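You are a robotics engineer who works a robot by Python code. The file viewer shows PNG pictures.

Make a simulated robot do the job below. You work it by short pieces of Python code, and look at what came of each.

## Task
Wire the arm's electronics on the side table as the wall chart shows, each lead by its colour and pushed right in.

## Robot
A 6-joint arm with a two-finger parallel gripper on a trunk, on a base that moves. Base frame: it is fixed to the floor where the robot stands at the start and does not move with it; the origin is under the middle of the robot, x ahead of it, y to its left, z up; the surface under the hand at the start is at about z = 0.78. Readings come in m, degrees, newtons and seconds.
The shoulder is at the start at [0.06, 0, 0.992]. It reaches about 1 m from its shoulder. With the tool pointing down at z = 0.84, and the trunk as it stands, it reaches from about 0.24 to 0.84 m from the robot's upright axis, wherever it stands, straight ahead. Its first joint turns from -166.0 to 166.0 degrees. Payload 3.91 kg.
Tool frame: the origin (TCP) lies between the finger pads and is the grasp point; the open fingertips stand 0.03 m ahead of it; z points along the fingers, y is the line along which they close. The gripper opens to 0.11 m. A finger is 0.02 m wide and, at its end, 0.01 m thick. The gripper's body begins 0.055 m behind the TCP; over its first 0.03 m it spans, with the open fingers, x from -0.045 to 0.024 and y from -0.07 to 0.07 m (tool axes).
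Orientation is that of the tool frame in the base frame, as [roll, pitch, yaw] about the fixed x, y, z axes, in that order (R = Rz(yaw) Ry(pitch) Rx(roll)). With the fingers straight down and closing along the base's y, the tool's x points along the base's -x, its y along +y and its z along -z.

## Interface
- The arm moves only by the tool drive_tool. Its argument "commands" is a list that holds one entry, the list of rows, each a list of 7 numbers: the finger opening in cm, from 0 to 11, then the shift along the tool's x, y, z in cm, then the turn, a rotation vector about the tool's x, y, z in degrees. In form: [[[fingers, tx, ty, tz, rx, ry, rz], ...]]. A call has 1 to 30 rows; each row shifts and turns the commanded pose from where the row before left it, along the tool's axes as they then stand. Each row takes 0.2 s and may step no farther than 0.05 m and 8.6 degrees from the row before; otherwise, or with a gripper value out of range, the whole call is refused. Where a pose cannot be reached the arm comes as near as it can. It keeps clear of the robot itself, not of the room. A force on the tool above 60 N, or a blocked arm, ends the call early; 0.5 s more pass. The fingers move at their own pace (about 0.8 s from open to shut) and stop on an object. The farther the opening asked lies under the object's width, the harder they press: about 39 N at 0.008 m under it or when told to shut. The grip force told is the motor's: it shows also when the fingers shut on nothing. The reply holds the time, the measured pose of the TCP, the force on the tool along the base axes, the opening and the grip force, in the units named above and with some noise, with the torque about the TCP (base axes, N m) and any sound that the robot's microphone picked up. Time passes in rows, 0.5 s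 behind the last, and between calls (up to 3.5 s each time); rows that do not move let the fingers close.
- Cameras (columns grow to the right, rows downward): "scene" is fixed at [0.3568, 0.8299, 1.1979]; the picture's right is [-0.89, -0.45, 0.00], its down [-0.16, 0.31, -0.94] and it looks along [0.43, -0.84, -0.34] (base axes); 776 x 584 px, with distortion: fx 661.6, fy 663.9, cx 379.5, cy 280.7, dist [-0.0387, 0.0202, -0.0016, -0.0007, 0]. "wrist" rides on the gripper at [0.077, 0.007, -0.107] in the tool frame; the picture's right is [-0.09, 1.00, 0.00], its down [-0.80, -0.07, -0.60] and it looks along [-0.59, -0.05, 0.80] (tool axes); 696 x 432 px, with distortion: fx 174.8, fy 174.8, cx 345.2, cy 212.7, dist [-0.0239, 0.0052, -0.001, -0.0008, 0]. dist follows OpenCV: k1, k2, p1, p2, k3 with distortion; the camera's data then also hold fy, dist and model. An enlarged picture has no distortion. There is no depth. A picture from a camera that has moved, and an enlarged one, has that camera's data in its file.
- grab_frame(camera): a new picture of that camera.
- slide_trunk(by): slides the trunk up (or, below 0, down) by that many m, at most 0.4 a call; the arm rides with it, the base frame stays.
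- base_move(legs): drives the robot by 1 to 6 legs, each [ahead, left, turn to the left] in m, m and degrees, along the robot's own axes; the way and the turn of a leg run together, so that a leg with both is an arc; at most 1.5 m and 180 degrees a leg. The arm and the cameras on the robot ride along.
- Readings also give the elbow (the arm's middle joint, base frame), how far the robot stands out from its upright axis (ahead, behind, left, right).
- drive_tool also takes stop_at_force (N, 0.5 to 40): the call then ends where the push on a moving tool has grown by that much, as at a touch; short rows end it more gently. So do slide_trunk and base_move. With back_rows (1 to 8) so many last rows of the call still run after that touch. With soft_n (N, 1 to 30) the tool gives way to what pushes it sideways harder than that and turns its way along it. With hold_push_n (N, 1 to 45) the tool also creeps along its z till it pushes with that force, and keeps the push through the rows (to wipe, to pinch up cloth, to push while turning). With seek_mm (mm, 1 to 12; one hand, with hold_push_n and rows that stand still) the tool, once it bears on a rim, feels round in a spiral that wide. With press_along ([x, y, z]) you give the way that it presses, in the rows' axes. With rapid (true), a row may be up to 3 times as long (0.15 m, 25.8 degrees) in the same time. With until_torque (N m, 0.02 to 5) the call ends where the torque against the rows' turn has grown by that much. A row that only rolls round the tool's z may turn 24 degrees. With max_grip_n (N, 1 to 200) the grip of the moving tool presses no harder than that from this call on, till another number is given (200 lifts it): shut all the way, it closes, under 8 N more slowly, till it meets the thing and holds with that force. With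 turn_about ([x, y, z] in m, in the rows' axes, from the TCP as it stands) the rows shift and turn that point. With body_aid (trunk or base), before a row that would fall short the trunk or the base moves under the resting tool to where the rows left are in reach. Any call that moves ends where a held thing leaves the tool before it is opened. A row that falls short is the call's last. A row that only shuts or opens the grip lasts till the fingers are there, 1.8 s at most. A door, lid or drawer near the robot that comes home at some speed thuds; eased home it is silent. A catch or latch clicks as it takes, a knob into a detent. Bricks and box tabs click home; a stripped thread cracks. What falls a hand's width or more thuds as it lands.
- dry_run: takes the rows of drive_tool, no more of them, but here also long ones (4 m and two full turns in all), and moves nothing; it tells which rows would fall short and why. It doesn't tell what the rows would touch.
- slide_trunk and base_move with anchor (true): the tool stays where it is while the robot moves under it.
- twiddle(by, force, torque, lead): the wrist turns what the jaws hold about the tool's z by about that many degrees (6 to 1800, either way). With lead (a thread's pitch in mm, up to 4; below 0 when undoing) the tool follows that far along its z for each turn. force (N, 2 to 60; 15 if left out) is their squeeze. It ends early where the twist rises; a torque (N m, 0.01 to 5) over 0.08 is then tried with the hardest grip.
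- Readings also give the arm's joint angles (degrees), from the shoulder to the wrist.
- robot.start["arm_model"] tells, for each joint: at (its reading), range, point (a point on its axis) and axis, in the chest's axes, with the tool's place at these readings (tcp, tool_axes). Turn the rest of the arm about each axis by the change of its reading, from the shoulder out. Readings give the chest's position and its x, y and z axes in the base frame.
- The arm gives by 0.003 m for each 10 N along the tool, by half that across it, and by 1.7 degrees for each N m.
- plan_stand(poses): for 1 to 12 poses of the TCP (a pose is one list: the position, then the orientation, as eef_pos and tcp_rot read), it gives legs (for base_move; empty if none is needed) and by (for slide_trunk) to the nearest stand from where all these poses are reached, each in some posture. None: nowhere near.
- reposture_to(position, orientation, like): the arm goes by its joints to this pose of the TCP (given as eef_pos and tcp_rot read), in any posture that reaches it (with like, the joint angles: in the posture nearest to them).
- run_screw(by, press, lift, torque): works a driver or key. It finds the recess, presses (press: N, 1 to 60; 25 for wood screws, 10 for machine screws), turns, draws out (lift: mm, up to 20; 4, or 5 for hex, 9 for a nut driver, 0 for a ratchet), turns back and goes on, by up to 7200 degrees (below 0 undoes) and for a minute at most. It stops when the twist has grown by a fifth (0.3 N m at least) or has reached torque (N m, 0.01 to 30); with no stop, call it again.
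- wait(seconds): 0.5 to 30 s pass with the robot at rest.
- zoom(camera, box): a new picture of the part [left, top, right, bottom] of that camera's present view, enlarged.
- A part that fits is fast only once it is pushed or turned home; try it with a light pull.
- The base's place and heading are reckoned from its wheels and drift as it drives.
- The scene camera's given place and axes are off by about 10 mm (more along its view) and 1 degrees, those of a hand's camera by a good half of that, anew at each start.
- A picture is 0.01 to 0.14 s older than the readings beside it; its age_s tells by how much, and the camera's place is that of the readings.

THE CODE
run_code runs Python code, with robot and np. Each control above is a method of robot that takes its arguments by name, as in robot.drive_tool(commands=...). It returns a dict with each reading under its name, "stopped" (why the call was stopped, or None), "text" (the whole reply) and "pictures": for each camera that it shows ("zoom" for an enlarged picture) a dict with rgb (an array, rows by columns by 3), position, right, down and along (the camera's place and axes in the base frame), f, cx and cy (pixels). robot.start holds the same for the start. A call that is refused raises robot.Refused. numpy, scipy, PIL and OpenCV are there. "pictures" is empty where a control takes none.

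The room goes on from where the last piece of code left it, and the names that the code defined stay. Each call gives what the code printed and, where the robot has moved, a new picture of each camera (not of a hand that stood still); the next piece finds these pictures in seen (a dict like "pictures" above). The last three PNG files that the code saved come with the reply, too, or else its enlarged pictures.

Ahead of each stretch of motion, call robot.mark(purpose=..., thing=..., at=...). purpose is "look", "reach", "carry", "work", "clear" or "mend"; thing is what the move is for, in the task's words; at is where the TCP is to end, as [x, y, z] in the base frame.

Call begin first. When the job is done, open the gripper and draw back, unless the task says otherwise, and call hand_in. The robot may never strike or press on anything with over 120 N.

Request:
begin()

```text
The code runs in /workdir/runs/start0.
time_s: 0.0
eef_pos: [0.5342, 0.2686, 1.0395]
tcp_rot: [-179.9, 0.0, 179.9]
ft_force: [0.1, -0.4, 0.1]
wrist_torque: [-0.01, 0.0, 0.02]
width: 0.11
gripper_force: 0.0
joint angles: [-36.3, 34.3, 0.0, 68.7, 0.0, 76.9, 36.3]
elbow: [0.2216, 0.1189, 1.3738]
trunk travel left (down, up): [-0.407, 0.133]
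robot x, y, heading: [0.0021, -0.0006, 0.1]
stands out: [0.585, 0.28, 0.373, 0.28]
chest position: [-0.0, 0.0005, 0.9923]
chest axes: [[1.0, 0.0, -0.001], [0.0, 1.0, -0.001], [0.001, 0.001, 1.0]]
at 0 s; pictures: scene, wrist
```

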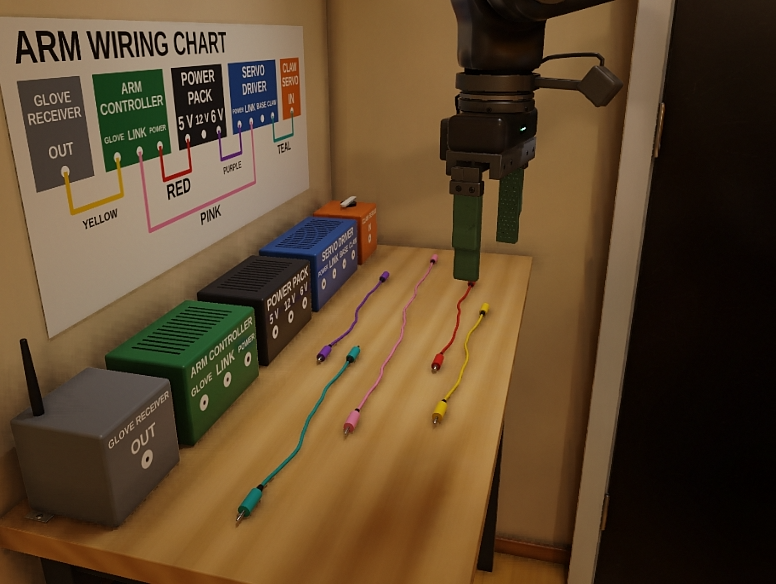

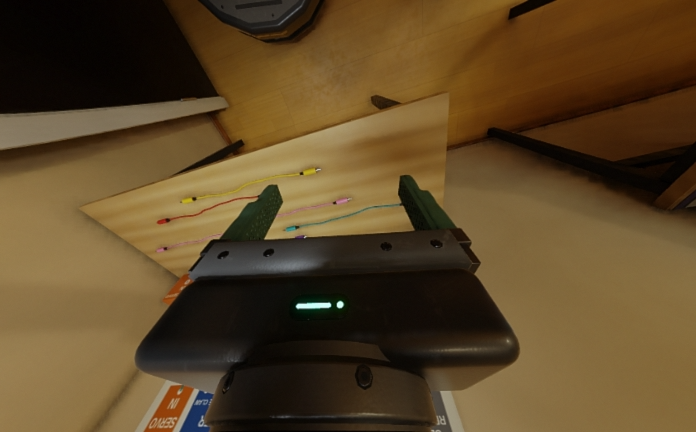

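```python
print(robot.start.keys())
for k,v in robot.start.items():
    if k not in('pictures',): print(k,v)
for c,p in robot.start['pictures'].items():
    print(c,{k:(v if k!='rgb' else v.shape) for k,v in p.items()})
z1=robot.zoom(camera='scene',box=[0,10,320,250])
z2=robot.zoom(camera='scene',box=[220,180,420,380])
z3=robot.zoom(camera='scene',box=[80,290,320,530])
print({k:(v if k!='rgb' else v.shape) for k,v in z1['pictures']['zoom'].items()})
```

```text
dict_keys(['stopped', 'text', 'time_s', 'eef_pos', 'tcp_rot', 'ft_force', 'wrist_torque', 'width', 'gripper_force', 'joint angles', 'elbow', 'trunk travel left (down, up)', 'robot x, y, heading', 'stands out', 'chest position', 'chest axes', 'pictures', 'arm_model'])
stopped None
text time_s: 0.0
eef_pos: [0.5342, 0.2686, 1.0395]
tcp_rot: [-179.9, 0.0, 179.9]
ft_force: [0.1, -0.4, 0.1]
wrist_torque: [-0.01, 0.0, 0.02]
width: 0.11
gripper_force: 0.0
joint angles: [-36.3, 34.3, 0.0, 68.7, 0.0, 76.9, 36.3]
elbow: [0.2216, 0.1189, 1.3738]
trunk travel left (down, up): [-0.407, 0.133]
robot x, y, heading: [0.0021, -0.0006, 0.1]
stands out: [0.585, 0.28, 0.373, 0.28]
chest position: [-0.0, 0.0005, 0.9923]
chest axes: [[1.0, 0.0, -0.001], [0.0, 1.0, -0.001], [0.001, 0.001, 1.0]]
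time_s 0.0
eef_pos [0.5342, 0.2686, 1.0395]
tcp_rot [-179.9, 0.0, 179.9]
ft_force [0.1, -0.4, 0.1]
wrist_torque [-0.01, 0.0, 0.02]
width 0.11
gripper_force 0.0
joint angles [-36.3, 34.3, 0.0, 68.7, 0.0, 76.9, 36.3]
elbow [0.2216, 0.1189, 1.3738]
trunk travel left (down, up) [-0.407, 0.133]
robot x, y, heading [0.0021, -0.0006, 0.1]
stands out [0.585, 0.28, 0.373, 0.28]
chest position [-0.0, 0.0005, 0.9923]
chest axes [[1.0, 0.0, -0.001], [0.0, 1.0, -0.001], [0.001, 0.001, 1.0]]
arm_model {'at': [-36.34, 34.32, 0.0, 68.73, -0.01, 76.95, 36.34], 'range': [[-164.0, 164.0], [-84.0, 118.0], [0.0, 0.0], [2.0, 152.0], [-164.0, 164.0], [-115.0, 115.0], [-172.0, 172.0]], 'point': [[0.0592, -0.0008, -0.1798], [0.059, -0.001, 0.0002], [0.1175, 0.042, 0.1068], [0.2206, 0.1178, 0.3838], [0.302, 0.1777, 0.3092], [0.5328, 0.2666, 0.2543], [0.5328, 0.2667, 0.1843]], 'axis': [[0.001, 0.001, -1.0], [-0.5925, 0.8056, 0.0002], [0.0, 0.0, 0.0], [-0.5925, 0.8056, 0.0002], [0.785, 0.5774, -0.2244], [-0.5925, 0.8055, 0.0001], [0.0011, 0.0009, -1.0]], 'slides': [False, False, False, False, False, False, False], 'tcp': [0.533, 0.2668, 0.0493], 'tool_axes': [[-1.0, 0.0, -0.0011], [0.0, 1.0, 0.0009], [0.0011, 0.0009, -1.0]]}
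scene {'position': array([0.3568, 0.8299, 1.1979]), 'right': array([-0.8911, -0.4539,  0.    ]), 'down': array([-0.1565,  0.3072, -0.9387]), 'along': array([ 0.426 , -0.8364, -0.3448]), 'f': 661.6, 'cx': 379.5, 'cy': 280.7, 'fy': 663.9, 'dist': array([-0.0387,  0.0202, -0.0016, -0.0007,  0.    ]), 'model': 'radial', 'age_s': 0.085, 'rgb': (584, 776, 3)}
wrist {'position': array([0.4571, 0.2761, 1.146 ]), 'right': array([ 0.0883,  0.9961, -0.0023]), 'down': array([ 0.8018, -0.0696,  0.5934]), 'along': array([ 0.591 , -0.0542, -0.8049]), 'f': 174.8, 'cx': 345.2, 'cy': 212.7, 'fy': 174.8, 'dist': array([-0.0239,  0.0052, -0.001 , -0.0008,  0.    ]), 'model': 'radial', 'age_s': 0.031, 'rgb': (432, 696, 3)}
{'position': array([0.3568, 0.8299, 1.1979]), 'right': array([-0.8911, -0.4539,  0.    ]), 'down': array([-0.1565,  0.3072, -0.9387]), 'along': array([ 0.426 , -0.8364, -0.3448]), 'f': 1581.9, 'cx': 918.1, 'cy': 654.0, 'age_s': 0.085, 'rgb': (584, 776, 3)}
at 0 s; pictures: 002_zoom.png, 003_zoom.png, 004_zoom.png
```

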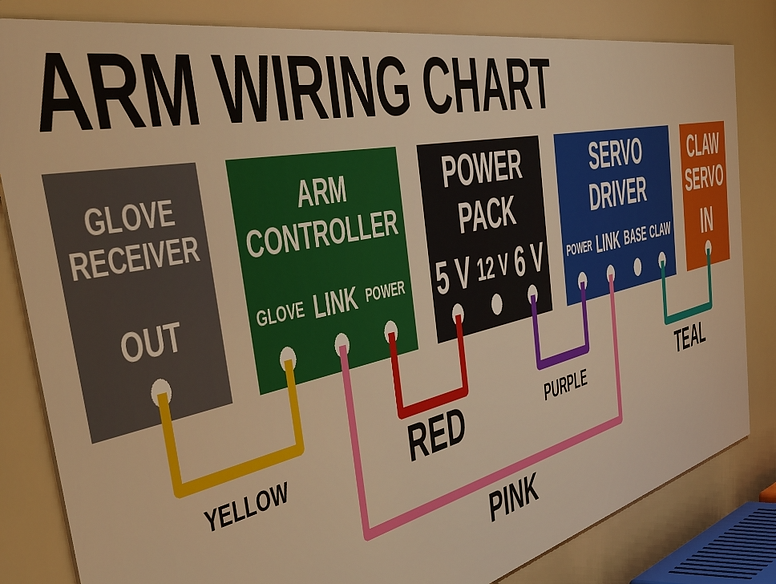

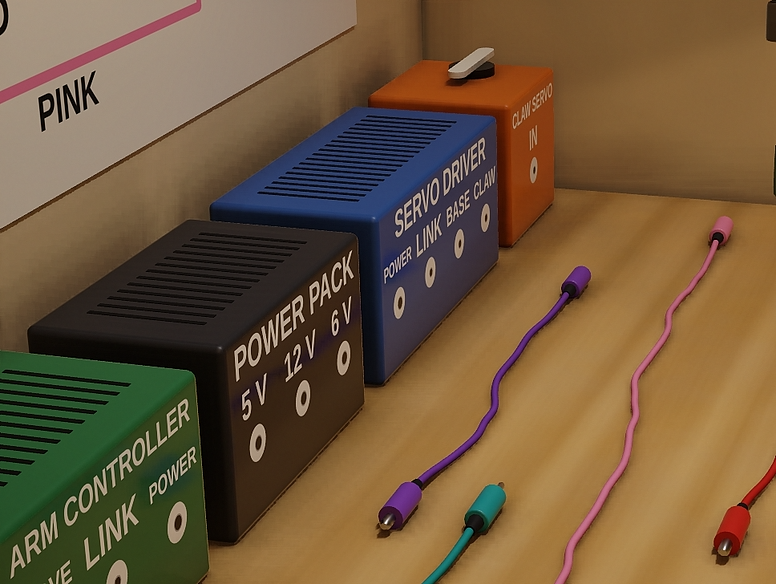

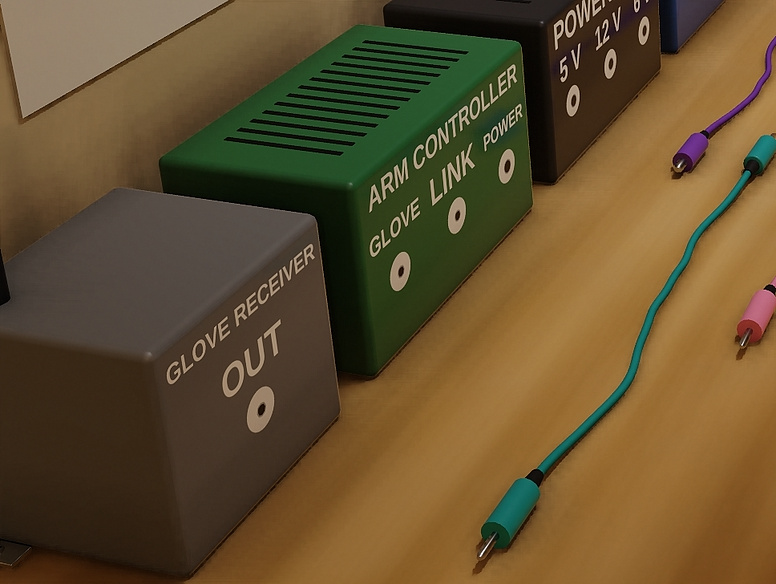

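```python
import cv2, os
from PIL import Image, ImageDraw
from scipy.spatial.transform import Rotation as Rot
from scipy.optimize import least_squares
np.set_printoptions(precision=4,suppress=True,linewidth=160)
def camK(p):
    return np.array([[p['f'],0,p['cx']],[0,p.get('fy',p['f']),p['cy']],[0,0,1.]])
def camR(p): # cols = right, down, along
    M=np.array([p['right'],p['down'],p['along']]).T
    u,s,vt=np.linalg.svd(M); return u@vt
def ray(p,uv):
    d=p.get('dist',None)
    n=cv2.undistortPoints(np.array([[uv]],float),camK(p),np.array(d,float) if d is not None else None)[0,0]
    v=camR(p)@np.array([n[0],n[1],1.]); return np.array(p['position'],float), v/np.linalg.norm(v)
def onz(p,uv,z):
    o,v=ray(p,uv); return o+v*(z-o[2])/v[2]
def proj(p,X):
    X=np.atleast_2d(np.array(X,float)); c=(X-np.array(p['position']))@camR(p)
    d=p.get('dist',None)
    uv,_=cv2.projectPoints(c,np.zeros(3),np.zeros(3),camK(p),np.array(d,float) if d is not None else None)
    return uv[:,0]
S0=robot.start['pictures']['scene']; W0=robot.start['pictures']['wrist']
for n,uv in dict(teal1=(250,502),teal2=(353,353),pink1=(352,421),pink2=(434,259),yel1=(440,411),yel2=(485,309),red1=(438,362),pur1=(324,353),pur2=(385,276)).items():
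    print(n,onz(S0,uv,0.787))
for n,uv in dict(g1=(118,528),g2=(179,461),a1=(193,446),a2=(259,374),p1=(266,364),p2=(311,321),s1=(317,311),s2=(357,267),c1=(361,264),c2=(377,249),tc=(532,256)).items():
    print(n,onz(S0,uv,0.78))
for n,uv in dict(yel1=(310,171),yel2=(187,201),red2=(163,221),pink1=(342,201),pink2=(162,249),teal2=(291,229),t1=(448,92),t2=(79,208)).items():
    print('w',n,onz(W0,uv,0.787))
zw=robot.zoom(camera='wrist',box=[130,130,430,300])
za=robot.zoom(camera='scene',box=[215,450,315,550])
zb=robot.zoom(camera='scene',box=[400,220,540,360])
```

```text
teal1 [0.6986 0.4289 0.787 ]
teal2 [0.7655 0.1087 0.787 ]
pink1 [0.6817 0.2613 0.787 ]
pink2 [ 0.8248 -0.3263  0.787 ]
yel1 [0.6001 0.1955 0.787 ]
yel2 [ 0.6526 -0.1264  0.787 ]
red1 [0.6498 0.0804 0.787 ]
pur1 [0.8014 0.1271 0.787 ]
pur2 [ 0.8668 -0.1937  0.787 ]
g1 [0.7892 0.5072 0.78  ]
g2 [0.8117 0.4034 0.78  ]
a1 [0.8174 0.3754 0.78  ]
a2 [0.8531 0.2077 0.78  ]
p1 [0.8619 0.18   0.78  ]
p2 [0.886  0.0283 0.78  ]
s1 [ 0.8991 -0.0104  0.78  ]
s2 [ 0.947  -0.2325  0.78  ]
c1 [ 0.9487 -0.252   0.78  ]
c2 [ 0.9654 -0.3534  0.78  ]
tc [ 0.6615 -0.455   0.78  ]
w yel1 [0.6019 0.1856 0.787 ]
w yel2 [ 0.6515 -0.1346  0.787 ]
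w red2 [ 0.7065 -0.2417  0.787 ]
w pink1 [0.6848 0.2473 0.787 ]
w pink2 [ 0.8116 -0.3257  0.787 ]
w teal2 [0.7633 0.0986 0.787 ]
w t1 [0.4811 0.4496 0.787 ]
w t2 [ 0.6477 -0.4304  0.787 ]
at 0 s; pictures: 005_zoom.png, 006_zoom.png, 007_zoom.png
```

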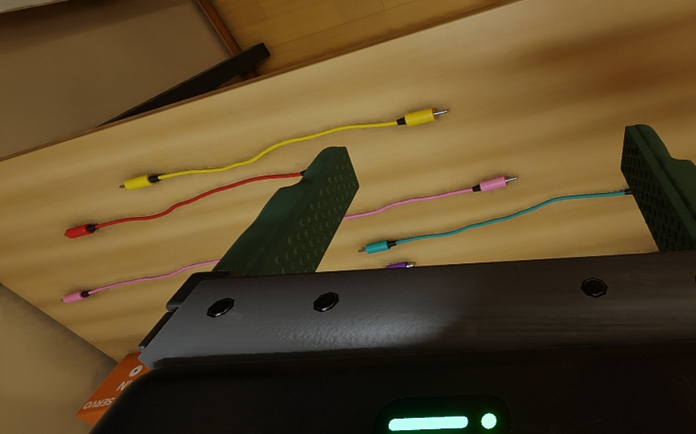

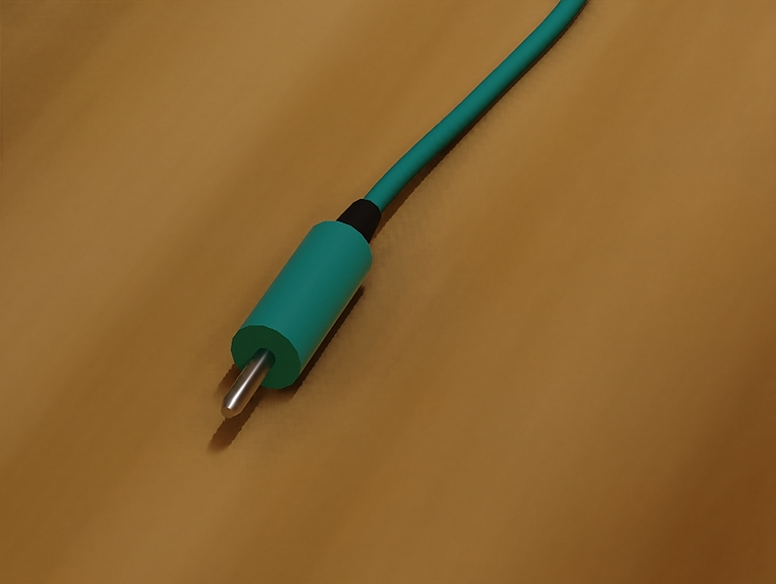

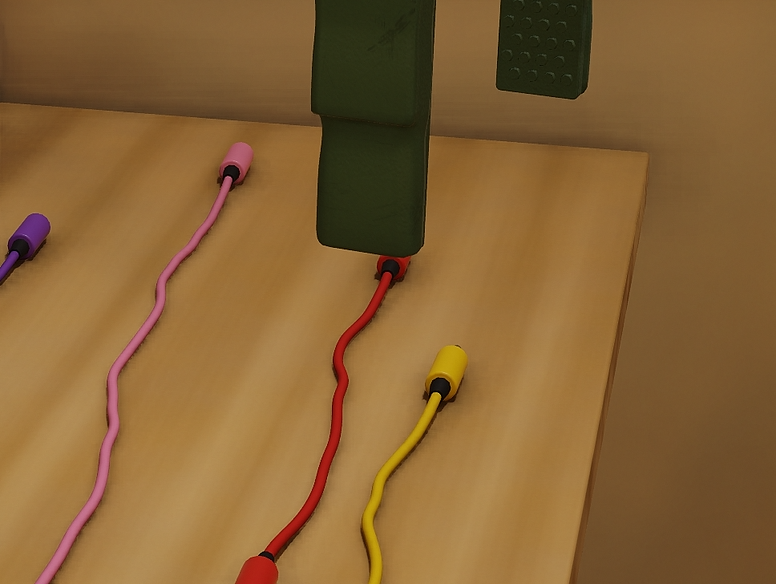

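```python
def zoomat(cam,uv,w):
    W,H=(776,584) if cam=='scene' else (696,432)
    h=w*H/W
    l=min(max(uv[0]-w/2,0),W-w); t=min(max(uv[1]-h/2,0),H-h)
    r=robot.zoom(camera=cam,box=[float(l),float(t),float(l+w),float(t+h)])
    return r['pictures']['zoom']
r=robot.grab_frame(camera='wrist'); print(r.keys()); print(r['text'])
Z={}
for n,uv in dict(g=(150,450),a=(226,380),p=(290,318),s=(340,265)).items():
    Z[n]=zoomat('scene',uv,130)
    print(n,Z[n]['f'],Z[n]['cx'],Z[n]['cy'])
im=np.vstack([np.hstack([Z['g']['rgb'],Z['a']['rgb']]),np.hstack([Z['p']['rgb'],Z['s']['rgb']])])
Image.fromarray(im).save('m.png')
zg=zoomat('scene',(520,160),340); Image.fromarray(np.clip(zg['rgb'].astype(float)**0.7*255**0.3*1.3,0,255).astype('uint8')).resize((1552,1168)).save('g.png')
```

```text
dict_keys(['stopped', 'text', 'taken', 'pictures'])
taken
g 3875.4 1742.9 -706.0
a 3914.2 1299.8 -297.0
p 3937.2 921.5 69.6
s 3947.5 623.8 385.0
at 0 s; pictures: m.png, g.png
```

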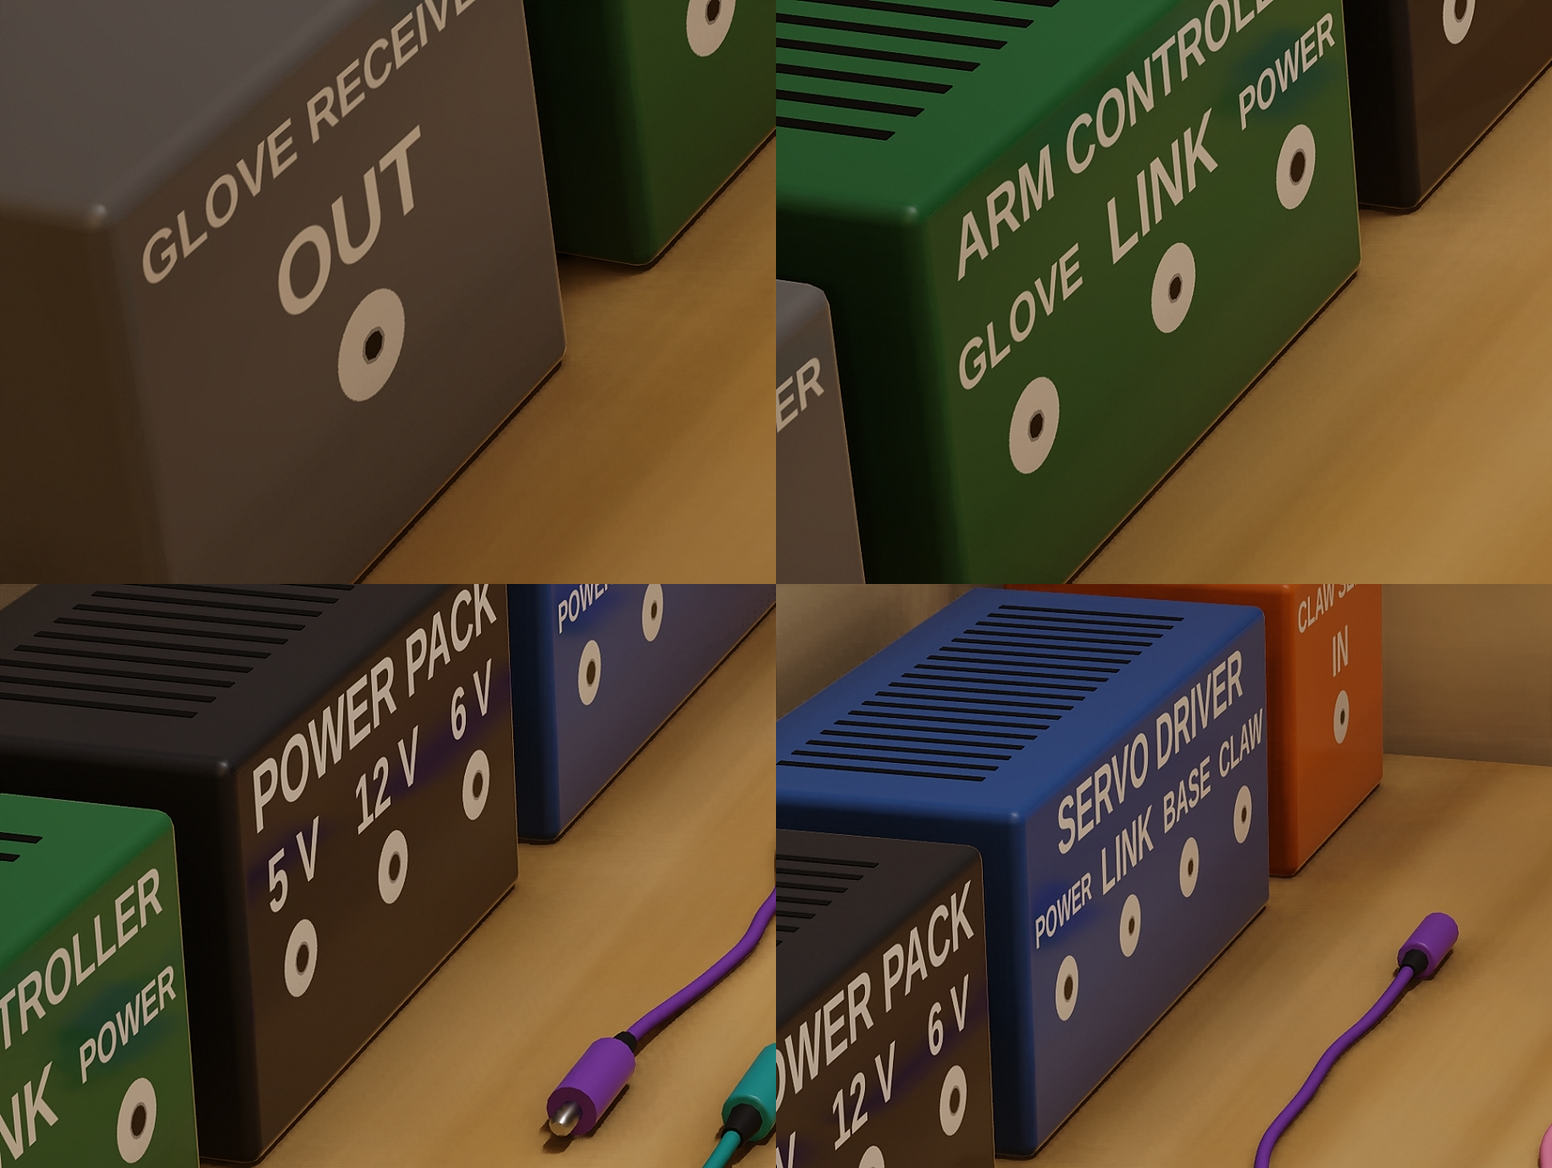

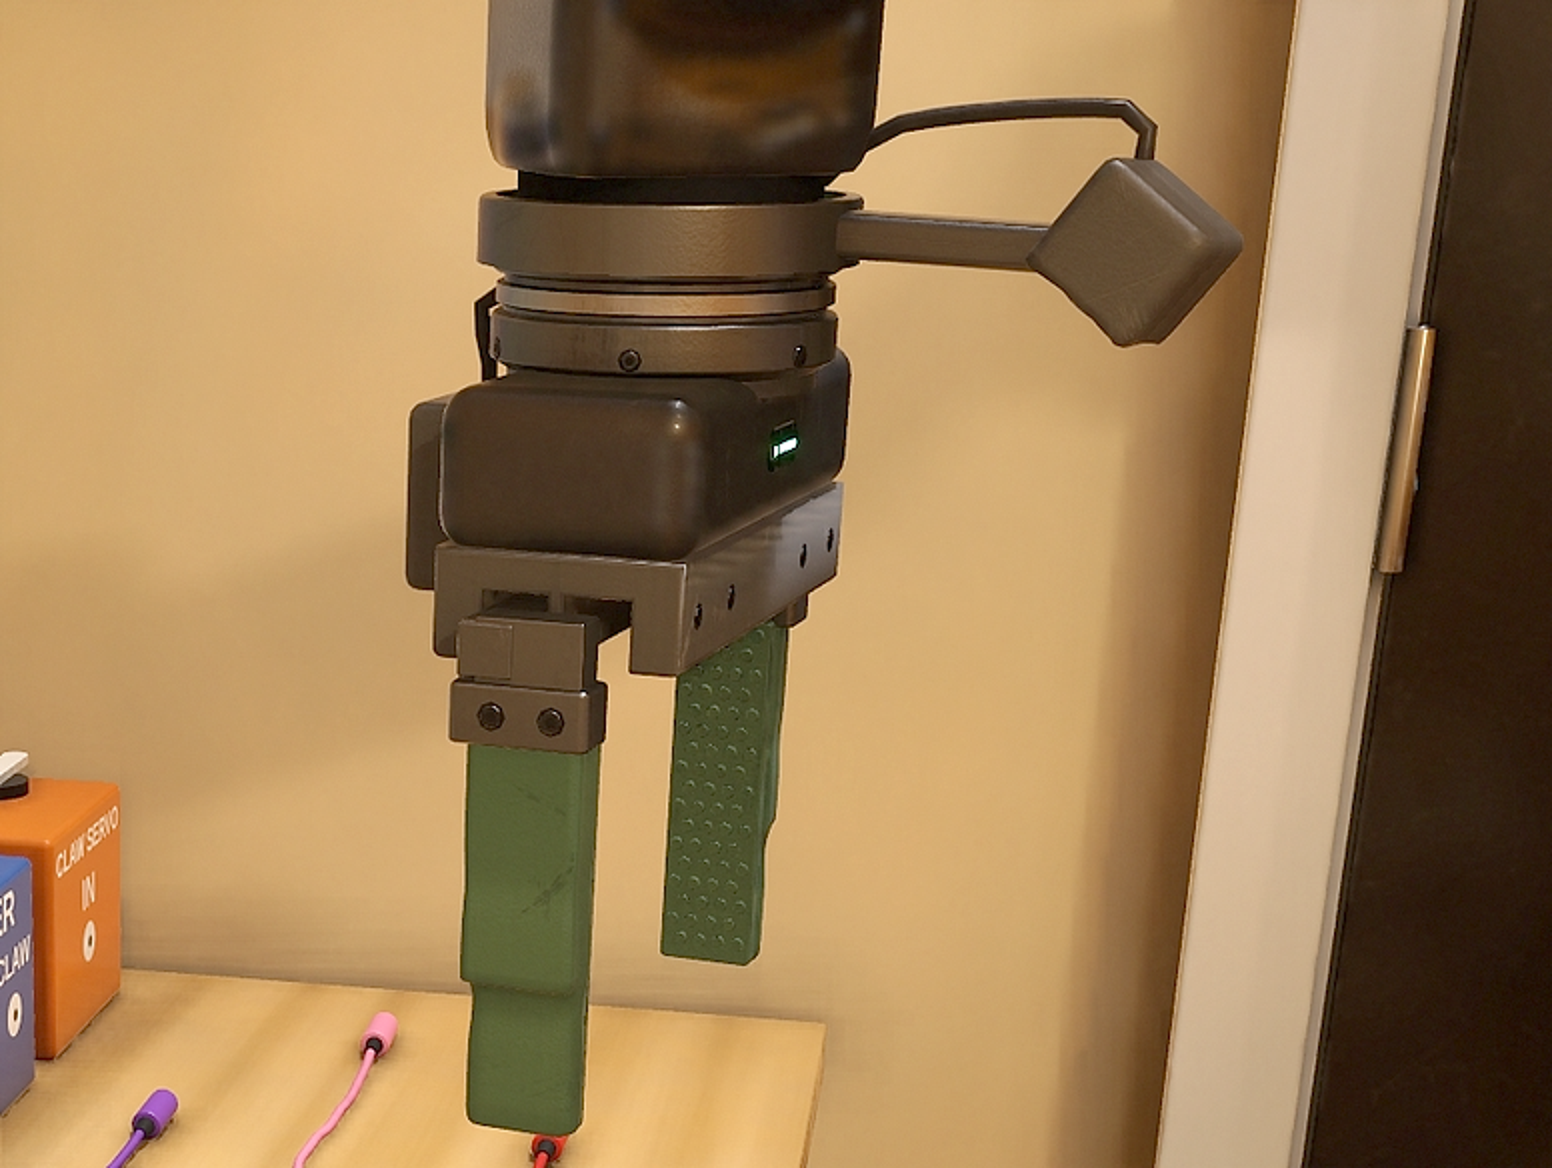

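```python
def ring(p,uv,rad=70,show=None):
    """centre of white ring near uv (outer ellipse)"""
    g=p['rgb'].astype(float).min(axis=2)
    x0,y0=int(max(uv[0]-rad,0)),int(max(uv[1]-rad,0)); sub=cv2.GaussianBlur(g[y0:int(uv[1]+rad),x0:int(uv[0]+rad)],(0,0),0.8)
    cx,cy=uv[0]-x0,uv[1]-y0
    yy,xx=np.mgrid[:sub.shape[0],:sub.shape[1]]
    hi=np.percentile(sub[(xx-cx)**2+(yy-cy)**2<(rad*0.4)**2],90); lo=np.percentile(sub,40)
    m=(sub>(hi+lo)/2).astype('uint8')
    cs,_=cv2.findContours(m,cv2.RETR_EXTERNAL,cv2.CHAIN_APPROX_NONE)
    c=max(cs,key=lambda c:cv2.pointPolygonTest(c,(float(cx),float(cy)),True))
    e=cv2.fitEllipse(c)
    return np.array([e[0][0]+x0,e[0][1]+y0]),e[1],e[2]
def norm_uv(p,uv):
    d=p.get('dist',None)
    return cv2.undistortPoints(np.array([[uv]],float),camK(p),np.array(d,float) if d is not None else None)[0,0]
sockpx=dict(OUT=('g',(372,345)),GLOVE=('a',(259,425)),ALINK=('a',(398,288)),APOW=('a',(520,166)),V5=('p',(301,373)),V12=('p',(393,283)),V6=('p',(476,201)),
 SPOW=('s',(291,404)),SLINK=('s',(354,341)),BASE=('s',(413,283)),CLAW=('s',(467,230)),IN=('s',(565,133)))
sockN={}
for n,(k,uv) in sockpx.items():
    c,ax,an=ring(Z[k],uv); sockN[n]=norm_uv(Z[k],c); print(n,c,np.round(ax,1),round(an,1),onz(Z[k],c,0.825))
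# bottom edges
pts=[onz(Z['g'],(362,580),.78),onz(Z['g'],(560,366),.78),onz(Z['a'],(296,582),.78),onz(Z['a'],(580,279),.78),onz(Z['p'],(268,572),.78),onz(Z['p'],(514,309),.78),onz(Z['s'],(262,570),.78),onz(Z['s'],(490,328),.78),onz(Z['s'],(522,290),.78),onz(Z['s'],(603,203),.78)]
pts=np.array(pts);print(pts)
c=pts.mean(0);u,s,vt=np.linalg.svd(pts-c);U=vt[0]*np.sign(vt[0][1]);N=np.array([U[1],-U[0],0]);print(U,N,np.degrees(np.arctan2(N[1],N[0])),pts@N)
def onplane(p,uv,n,d):
    o,v=ray(p,uv); return o+v*(d-o@n)/(v@n)
d0=(pts@N).mean()
for n,(k,uv) in sockpx.items():
    X=onplane(Z[k],uv,N,d0);print(n,X,round(X@U,4))
for k,uv in [('g',(103,212)),('a',(137,212)),('p',(224,182)),('s',(240,232)),('s',(482,26))]:
    X=onplane(Z[k],uv,N,d0+0.001);print('top',X,X@U)
for uv in [(532,256),(380,244)]:
    X=onz(S0,uv,.78);print(X@N,X@U)
```

```text
OUT [370.8568 344.1797] [ 58.3 115.7] 17.3 [0.7919 0.4612 0.825 ]
GLOVE [257.7199 424.8117] [45.3 97.8] 12.5 [0.8136 0.3554 0.825 ]
ALINK [396.9028 287.2481] [39.9 90.6] 10.8 [0.8245 0.3024 0.825 ]
APOW [519.2285 166.2917] [35.7 84.7] 9.7 [0.8355 0.2495 0.825 ]
V5 [300.4225 373.545 ] [30.  77.3] 7.7 [0.8524 0.1676 0.825 ]
V12 [392.548  282.3371] [27.  72.8] 7.1 [0.8634 0.1144 0.825 ]
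V6 [475.4973 200.3959] [24.4 69.6] 6.4 [0.8743 0.0614 0.825 ]
SPOW [290.3223 403.5974] [21.2 64.8] 5.5 [ 0.8913 -0.0208  0.825 ]
SLINK [353.7531 340.8569] [19.5 61.9] 5.2 [ 0.902  -0.0723  0.825 ]
BASE [412.7532 282.5235] [17.6 59.2] 4.8 [ 0.9128 -0.1246  0.825 ]
CLAW [466.2007 229.7606] [16.4 57. ] 4.6 [ 0.9234 -0.1759  0.825 ]
IN [564.8631 132.1941] [13.8 51.7] 4.3 [ 0.9454 -0.2827  0.825 ]
[[ 0.7972  0.4652  0.78  ]
 [ 0.8095  0.4061  0.78  ]
 [ 0.8227  0.3402  0.78  ]
 [ 0.8473  0.2174  0.78  ]
 [ 0.8551  0.1805  0.78  ]
 [ 0.8858  0.0284  0.78  ]
 [ 0.8946 -0.009   0.78  ]
 [ 0.9353 -0.2116  0.78  ]
 [ 0.9441 -0.2494  0.78  ]
 [ 0.9638 -0.3457  0.78  ]]
[-0.201   0.9796 -0.    ] [0.9796 0.201  0.    ] 11.59781094151808 [0.8744 0.8746 0.8743 0.8738 0.8739 0.8735 0.8746 0.8736 0.8747 0.8746]
OUT [0.7991 0.4549 0.8186] 0.2849
GLOVE [0.8211 0.3473 0.8186] 0.1751
ALINK [0.8322 0.2935 0.8186] 0.1202
APOW [0.8432 0.2399 0.8189] 0.0655
V5 [0.8602 0.1568 0.8191] -0.0193
V12 [0.8713 0.1031 0.819 ] -0.0741
V6 [0.8823 0.0494 0.819 ] -0.129
SPOW [ 0.8994 -0.0339  0.8191] -0.2141
SLINK [ 0.91   -0.0857  0.8194] -0.2669
BASE [ 0.9209 -0.1386  0.8194] -0.3209
CLAW [ 0.9316 -0.1911  0.8193] -0.3745
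IN [ 0.9536 -0.2982  0.8195] -0.4839
top [0.7894 0.5071 0.8776] 0.3380809306353097
top [0.8162 0.3765 0.878 ] 0.20476119489533406
top [0.855  0.1874 0.8784] 0.011723661713847344
top [ 0.8941 -0.003   0.8785] -0.18271132622594272
top [ 0.9369 -0.2118  0.8792] -0.39583072096282074
0.5565648132884075 -0.5787140212194386
0.8780493501835915 -0.576480053439247
at 0 s; pictures: none, as the robot has not moved
```

```python
H0=np.degrees(np.arctan2(N[1],N[0]))
def Rtool(h,tiltx=0,tilty=0):
    # h: heading of the tool's -x (the pin's way)
    return (Rot.from_euler('z',h,degrees=True)*Rot.from_matrix(np.diag([-1.,1,-1]))*Rot.from_euler('x',tiltx,degrees=True)*Rot.from_euler('y',tilty,degrees=True))
def rpy(R): return R.as_euler('xyz',degrees=True)
def NU(n,u,z): return n*N+u*U+np.array([0,0,z])
poses=[]
for n,u,z,h in [(0.862,0.285,0.844,0),(0.862,-0.484,0.844,0),(0.84,0.285,0.93,0),(0.84,-0.484,0.93,0),(0.74,-0.485,0.812,-90),(0.614,-0.254,0.812,-90),(0.627,0.072,0.812,90),(0.77,-0.2,0.812,90),(0.66,0.03,0.812,-110)]:
    poses.append([float(x) for x in list(NU(n,u,z))+list(rpy(Rtool(H0+h)))])
print(robot.plan_stand(poses=poses))
print(NU(0.19,-0.1,0))
```

```text
{'stopped': None, 'text': 'legs: [[0.3, 0.0, 0.0]]\nby: 0.0', 'legs': [[0.3, 0.0, 0.0]], 'by': 0.0, 'pictures': {}}
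[ 0.2062 -0.0598  0.    ]
at 0 s; pictures: scene, wrist
```

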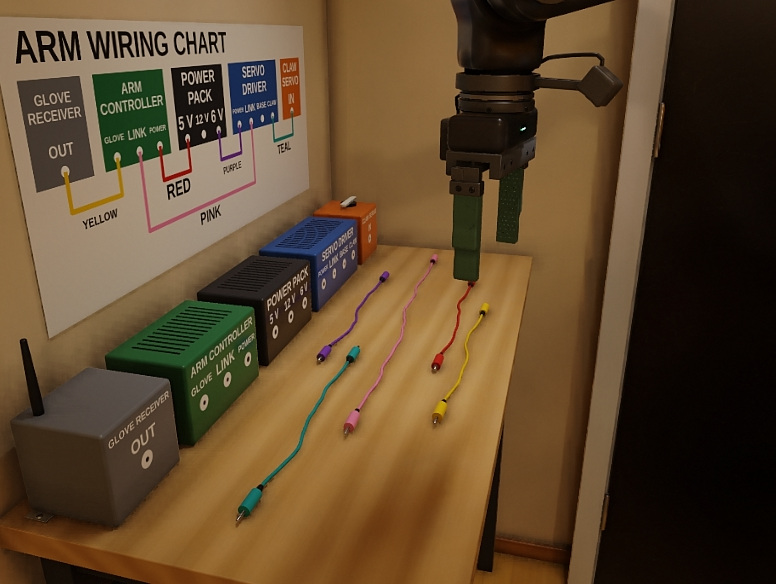

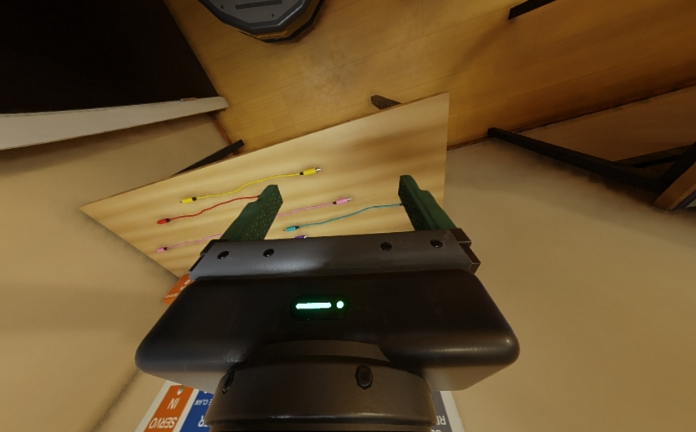

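```python
AM=robot.start['arm_model']
def fk(q):
    T=np.eye(4)
    for i in range(7):
        a=np.array(AM['axis'][i]); 
        if np.linalg.norm(a)<.5: continue
        a=a/np.linalg.norm(a); p=np.array(AM['point'][i]); R=Rot.from_rotvec(a*np.radians(q[i]-AM['at'][i])).as_matrix()
        E=np.eye(4);E[:3,:3]=R;E[:3,3]=p-R@p; T=T@E
    R0=Rot.from_matrix(np.array(AM['tool_axes']).T).as_matrix()
    return T[:3,:3]@np.array(AM['tcp'])+T[:3,3], T[:3,:3]@R0
def ik(p,R,chest,q0=None):
    q0=np.array(AM['at'] if q0 is None else q0,float)
    def f(x):
        q=np.insert(x,2,0);pp,RR=fk(q);return np.r_[(pp+chest-p)*100,Rot.from_matrix(RR@R.as_matrix().T).as_rotvec()*10]
    s=least_squares(f,np.delete(q0,2));return np.insert(s.x,2,0),s.cost
for P in poses:
    q,c=ik(np.array(P[:3]),Rot.from_euler('xyz',P[3:],degrees=True),np.array([0.22,-0.05,0.992]));print(np.round(q,1),round(c,5))
zf=zoomat('wrist',(335,235),320); Image.fromarray(np.clip(zf['rgb'].astype(float)**0.7*255**0.3*1.3,0,255).astype('uint8')).resize((1392,864),Image.BICUBIC).save('g.png')
zb=zoomat('wrist',(300,60),400); Image.fromarray(np.clip(zb['rgb'].astype(float)**0.7*255**0.3*1.3,0,255).astype('uint8')).save('b.png')
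```

```text
[-50.   68.3   0.   38.1   0.   73.7  38.4] 0.0
[ 15.4  67.2   0.   40.3  -0.1  72.5 -27. ] 0.0
[-51.1  60.4   0.   40.    0.   79.7  39.5] 0.0
[ 16.2  59.2   0.   42.3  -0.1  78.6 -27.8] 0.0
[20.7 58.   0.  66.7 -0.1 55.4 57.7] 0.0
[  1.4  40.1   0.  109.9  -0.1  30.1  77.1] 0.0
[-46.9  41.6   0.  105.8   0.   32.6 -54.7] 0.0
[ -8.3  49.7   0.   86.   -0.1  44.5 -93.2] 0.0
[-39.4  42.6   0.  103.3  -0.   34.2 137.9] 0.0
at 0 s; pictures: g.png, b.png
```

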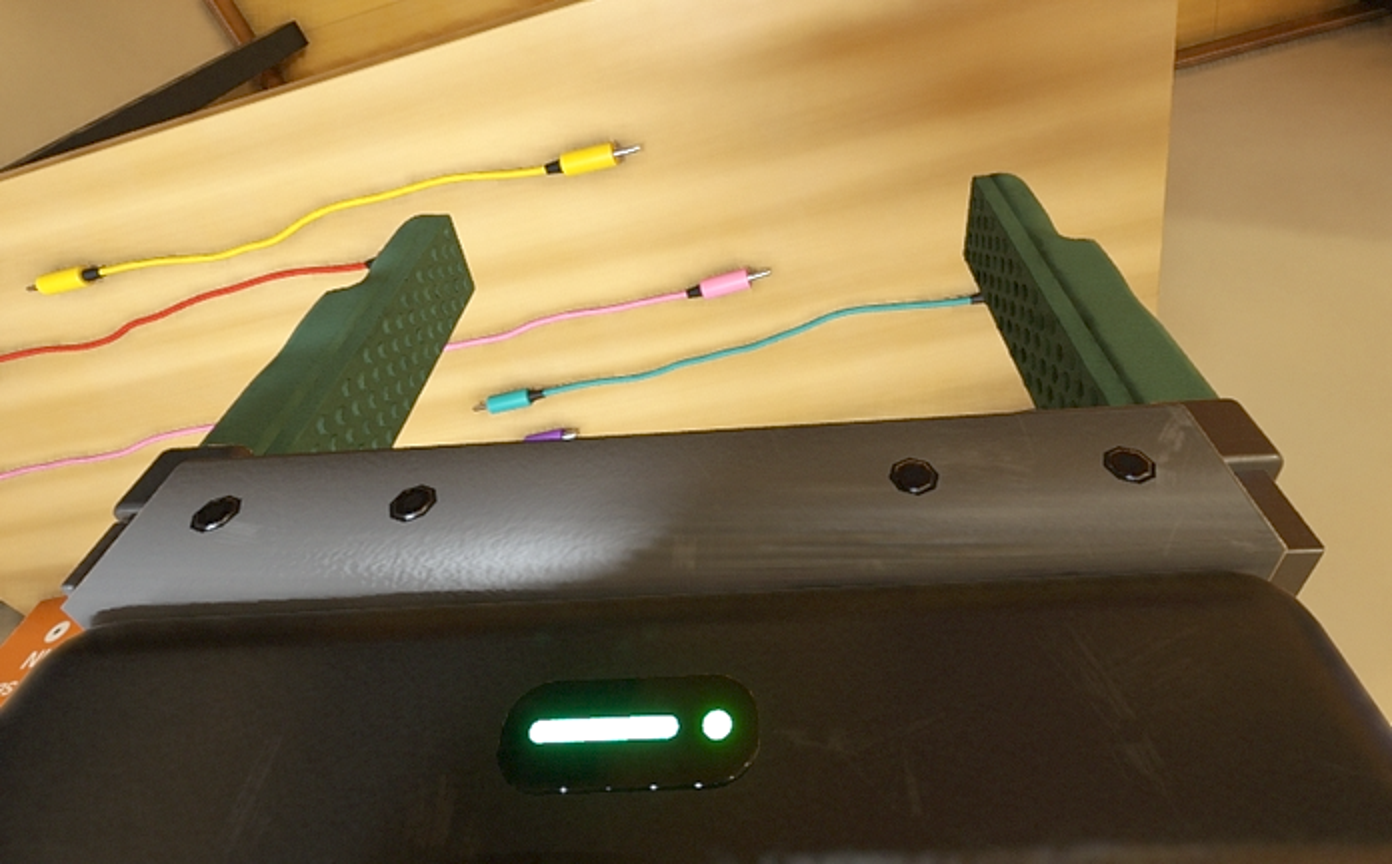

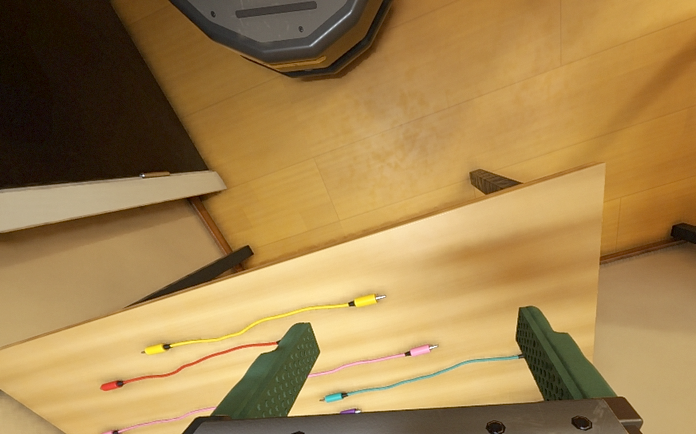

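```python
ZF0=zf; R0=dict(robot.start)
robot.mark(purpose='reach',thing='purple lead',at=[0.754,0.219,1.04])
r=robot.base_move(legs=[[0.22,-0.05,0]])
print(r['text']); last=r
```

```text
time_s: 2.0
eef_pos: [0.7479, 0.2184, 1.0384]
tcp_rot: [-179.9, 0.0, 179.9]
ft_force: [0.4, -1.1, -0.5]
wrist_torque: [0.0, 0.04, -0.01]
width: 0.11
gripper_force: 0.0
joint angles: [-36.3, 34.4, 0.0, 68.7, 0.0, 77.0, 36.3]
elbow: [0.4345, 0.0668, 1.3764]
trunk travel left (down, up): [-0.407, 0.133]
robot x, y, heading: [0.2131, -0.0479, -0.2]
stands out: [0.586, 0.28, 0.373, 0.28]
chest position: [0.2138, -0.0503, 0.9912]
chest axes: [[1.0, -0.0003, -0.0012], [0.0003, 1.0, -0.001], [0.0012, 0.001, 1.0]]
at 2 s; pictures: scene, wrist
```

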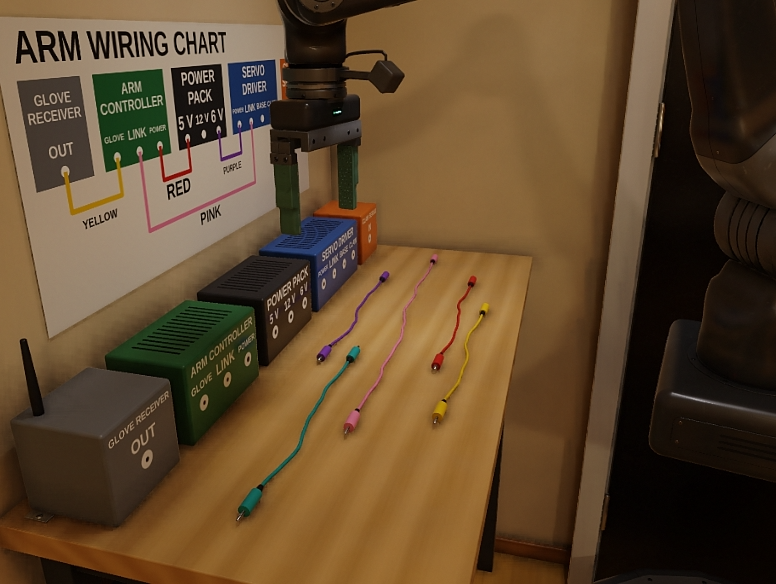

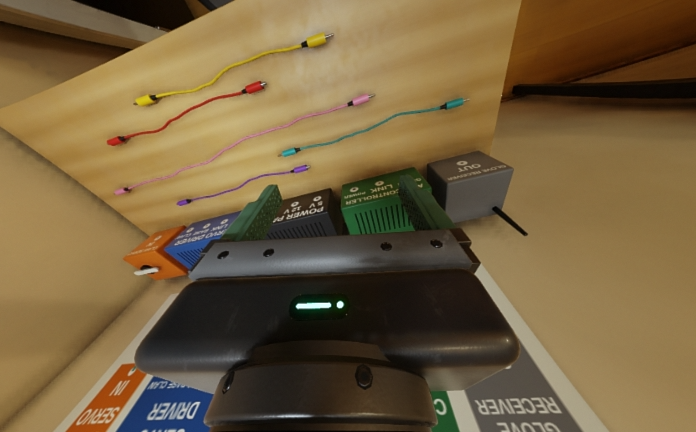

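```python
def bright(a,g=0.7,k=1.2): return np.clip((a.astype(float)/255)**g*255*k,0,255).astype('uint8')
def mosaic(ps,name,cols=2,br=True):
    ims=[bright(p['rgb']) if br else p['rgb'] for p in ps]
    h=max(i.shape[0] for i in ims);w=max(i.shape[1] for i in ims)
    rows=-(-len(ims)//cols);M=np.zeros((rows*h,cols*w,3),'uint8')
    for k,i in enumerate(ims): M[k//cols*h:k//cols*h+i.shape[0],k%cols*w:k%cols*w+i.shape[1]]=i
    Image.fromarray(M).save(name);return h,w
W1=seen['wrist'];print({k:v for k,v in W1.items() if k!='rgb'})
ZW=[zoomat('wrist',uv,116) for uv in [(460,165),(378,185),(295,200),(185,230)]]
for z in ZW: print(z['position'],z['along'],z['right'],z['rgb'].shape)
print(mosaic(ZW,'m.png'))
ZG1=zoomat('scene',(320,165),190); Image.fromarray(bright(ZG1['rgb'],0.6,1.3)).resize((1552,1168),Image.BICUBIC).save('g.png')
```

```text
{'position': array([0.6711, 0.2246, 1.1442]), 'right': array([ 0.0877,  0.9962, -0.0015]), 'down': array([ 0.8027, -0.0698,  0.5923]), 'along': array([ 0.5899, -0.0531, -0.8057]), 'f': 174.8, 'cx': 345.2, 'cy': 212.7, 'fy': 174.8, 'dist': array([-0.0239,  0.0052, -0.001 , -0.0008,  0.    ]), 'model': 'radial', 'age_s': 0.037}
[0.6711 0.2246 1.1442] [ 0.5899 -0.0531 -0.8057] [ 0.0877  0.9962 -0.0015] (434, 696, 3)
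[0.6711 0.2246 1.1442] [ 0.5899 -0.0531 -0.8057] [ 0.0877  0.9962 -0.0015] (434, 696, 3)
[0.6711 0.2246 1.1442] [ 0.5899 -0.0531 -0.8057] [ 0.0877  0.9962 -0.0015] (434, 696, 3)
[0.6711 0.2246 1.1442] [ 0.5899 -0.0531 -0.8057] [ 0.0877  0.9962 -0.0015] (434, 696, 3)
(434, 696)
at 2 s; pictures: m.png, g.png
```

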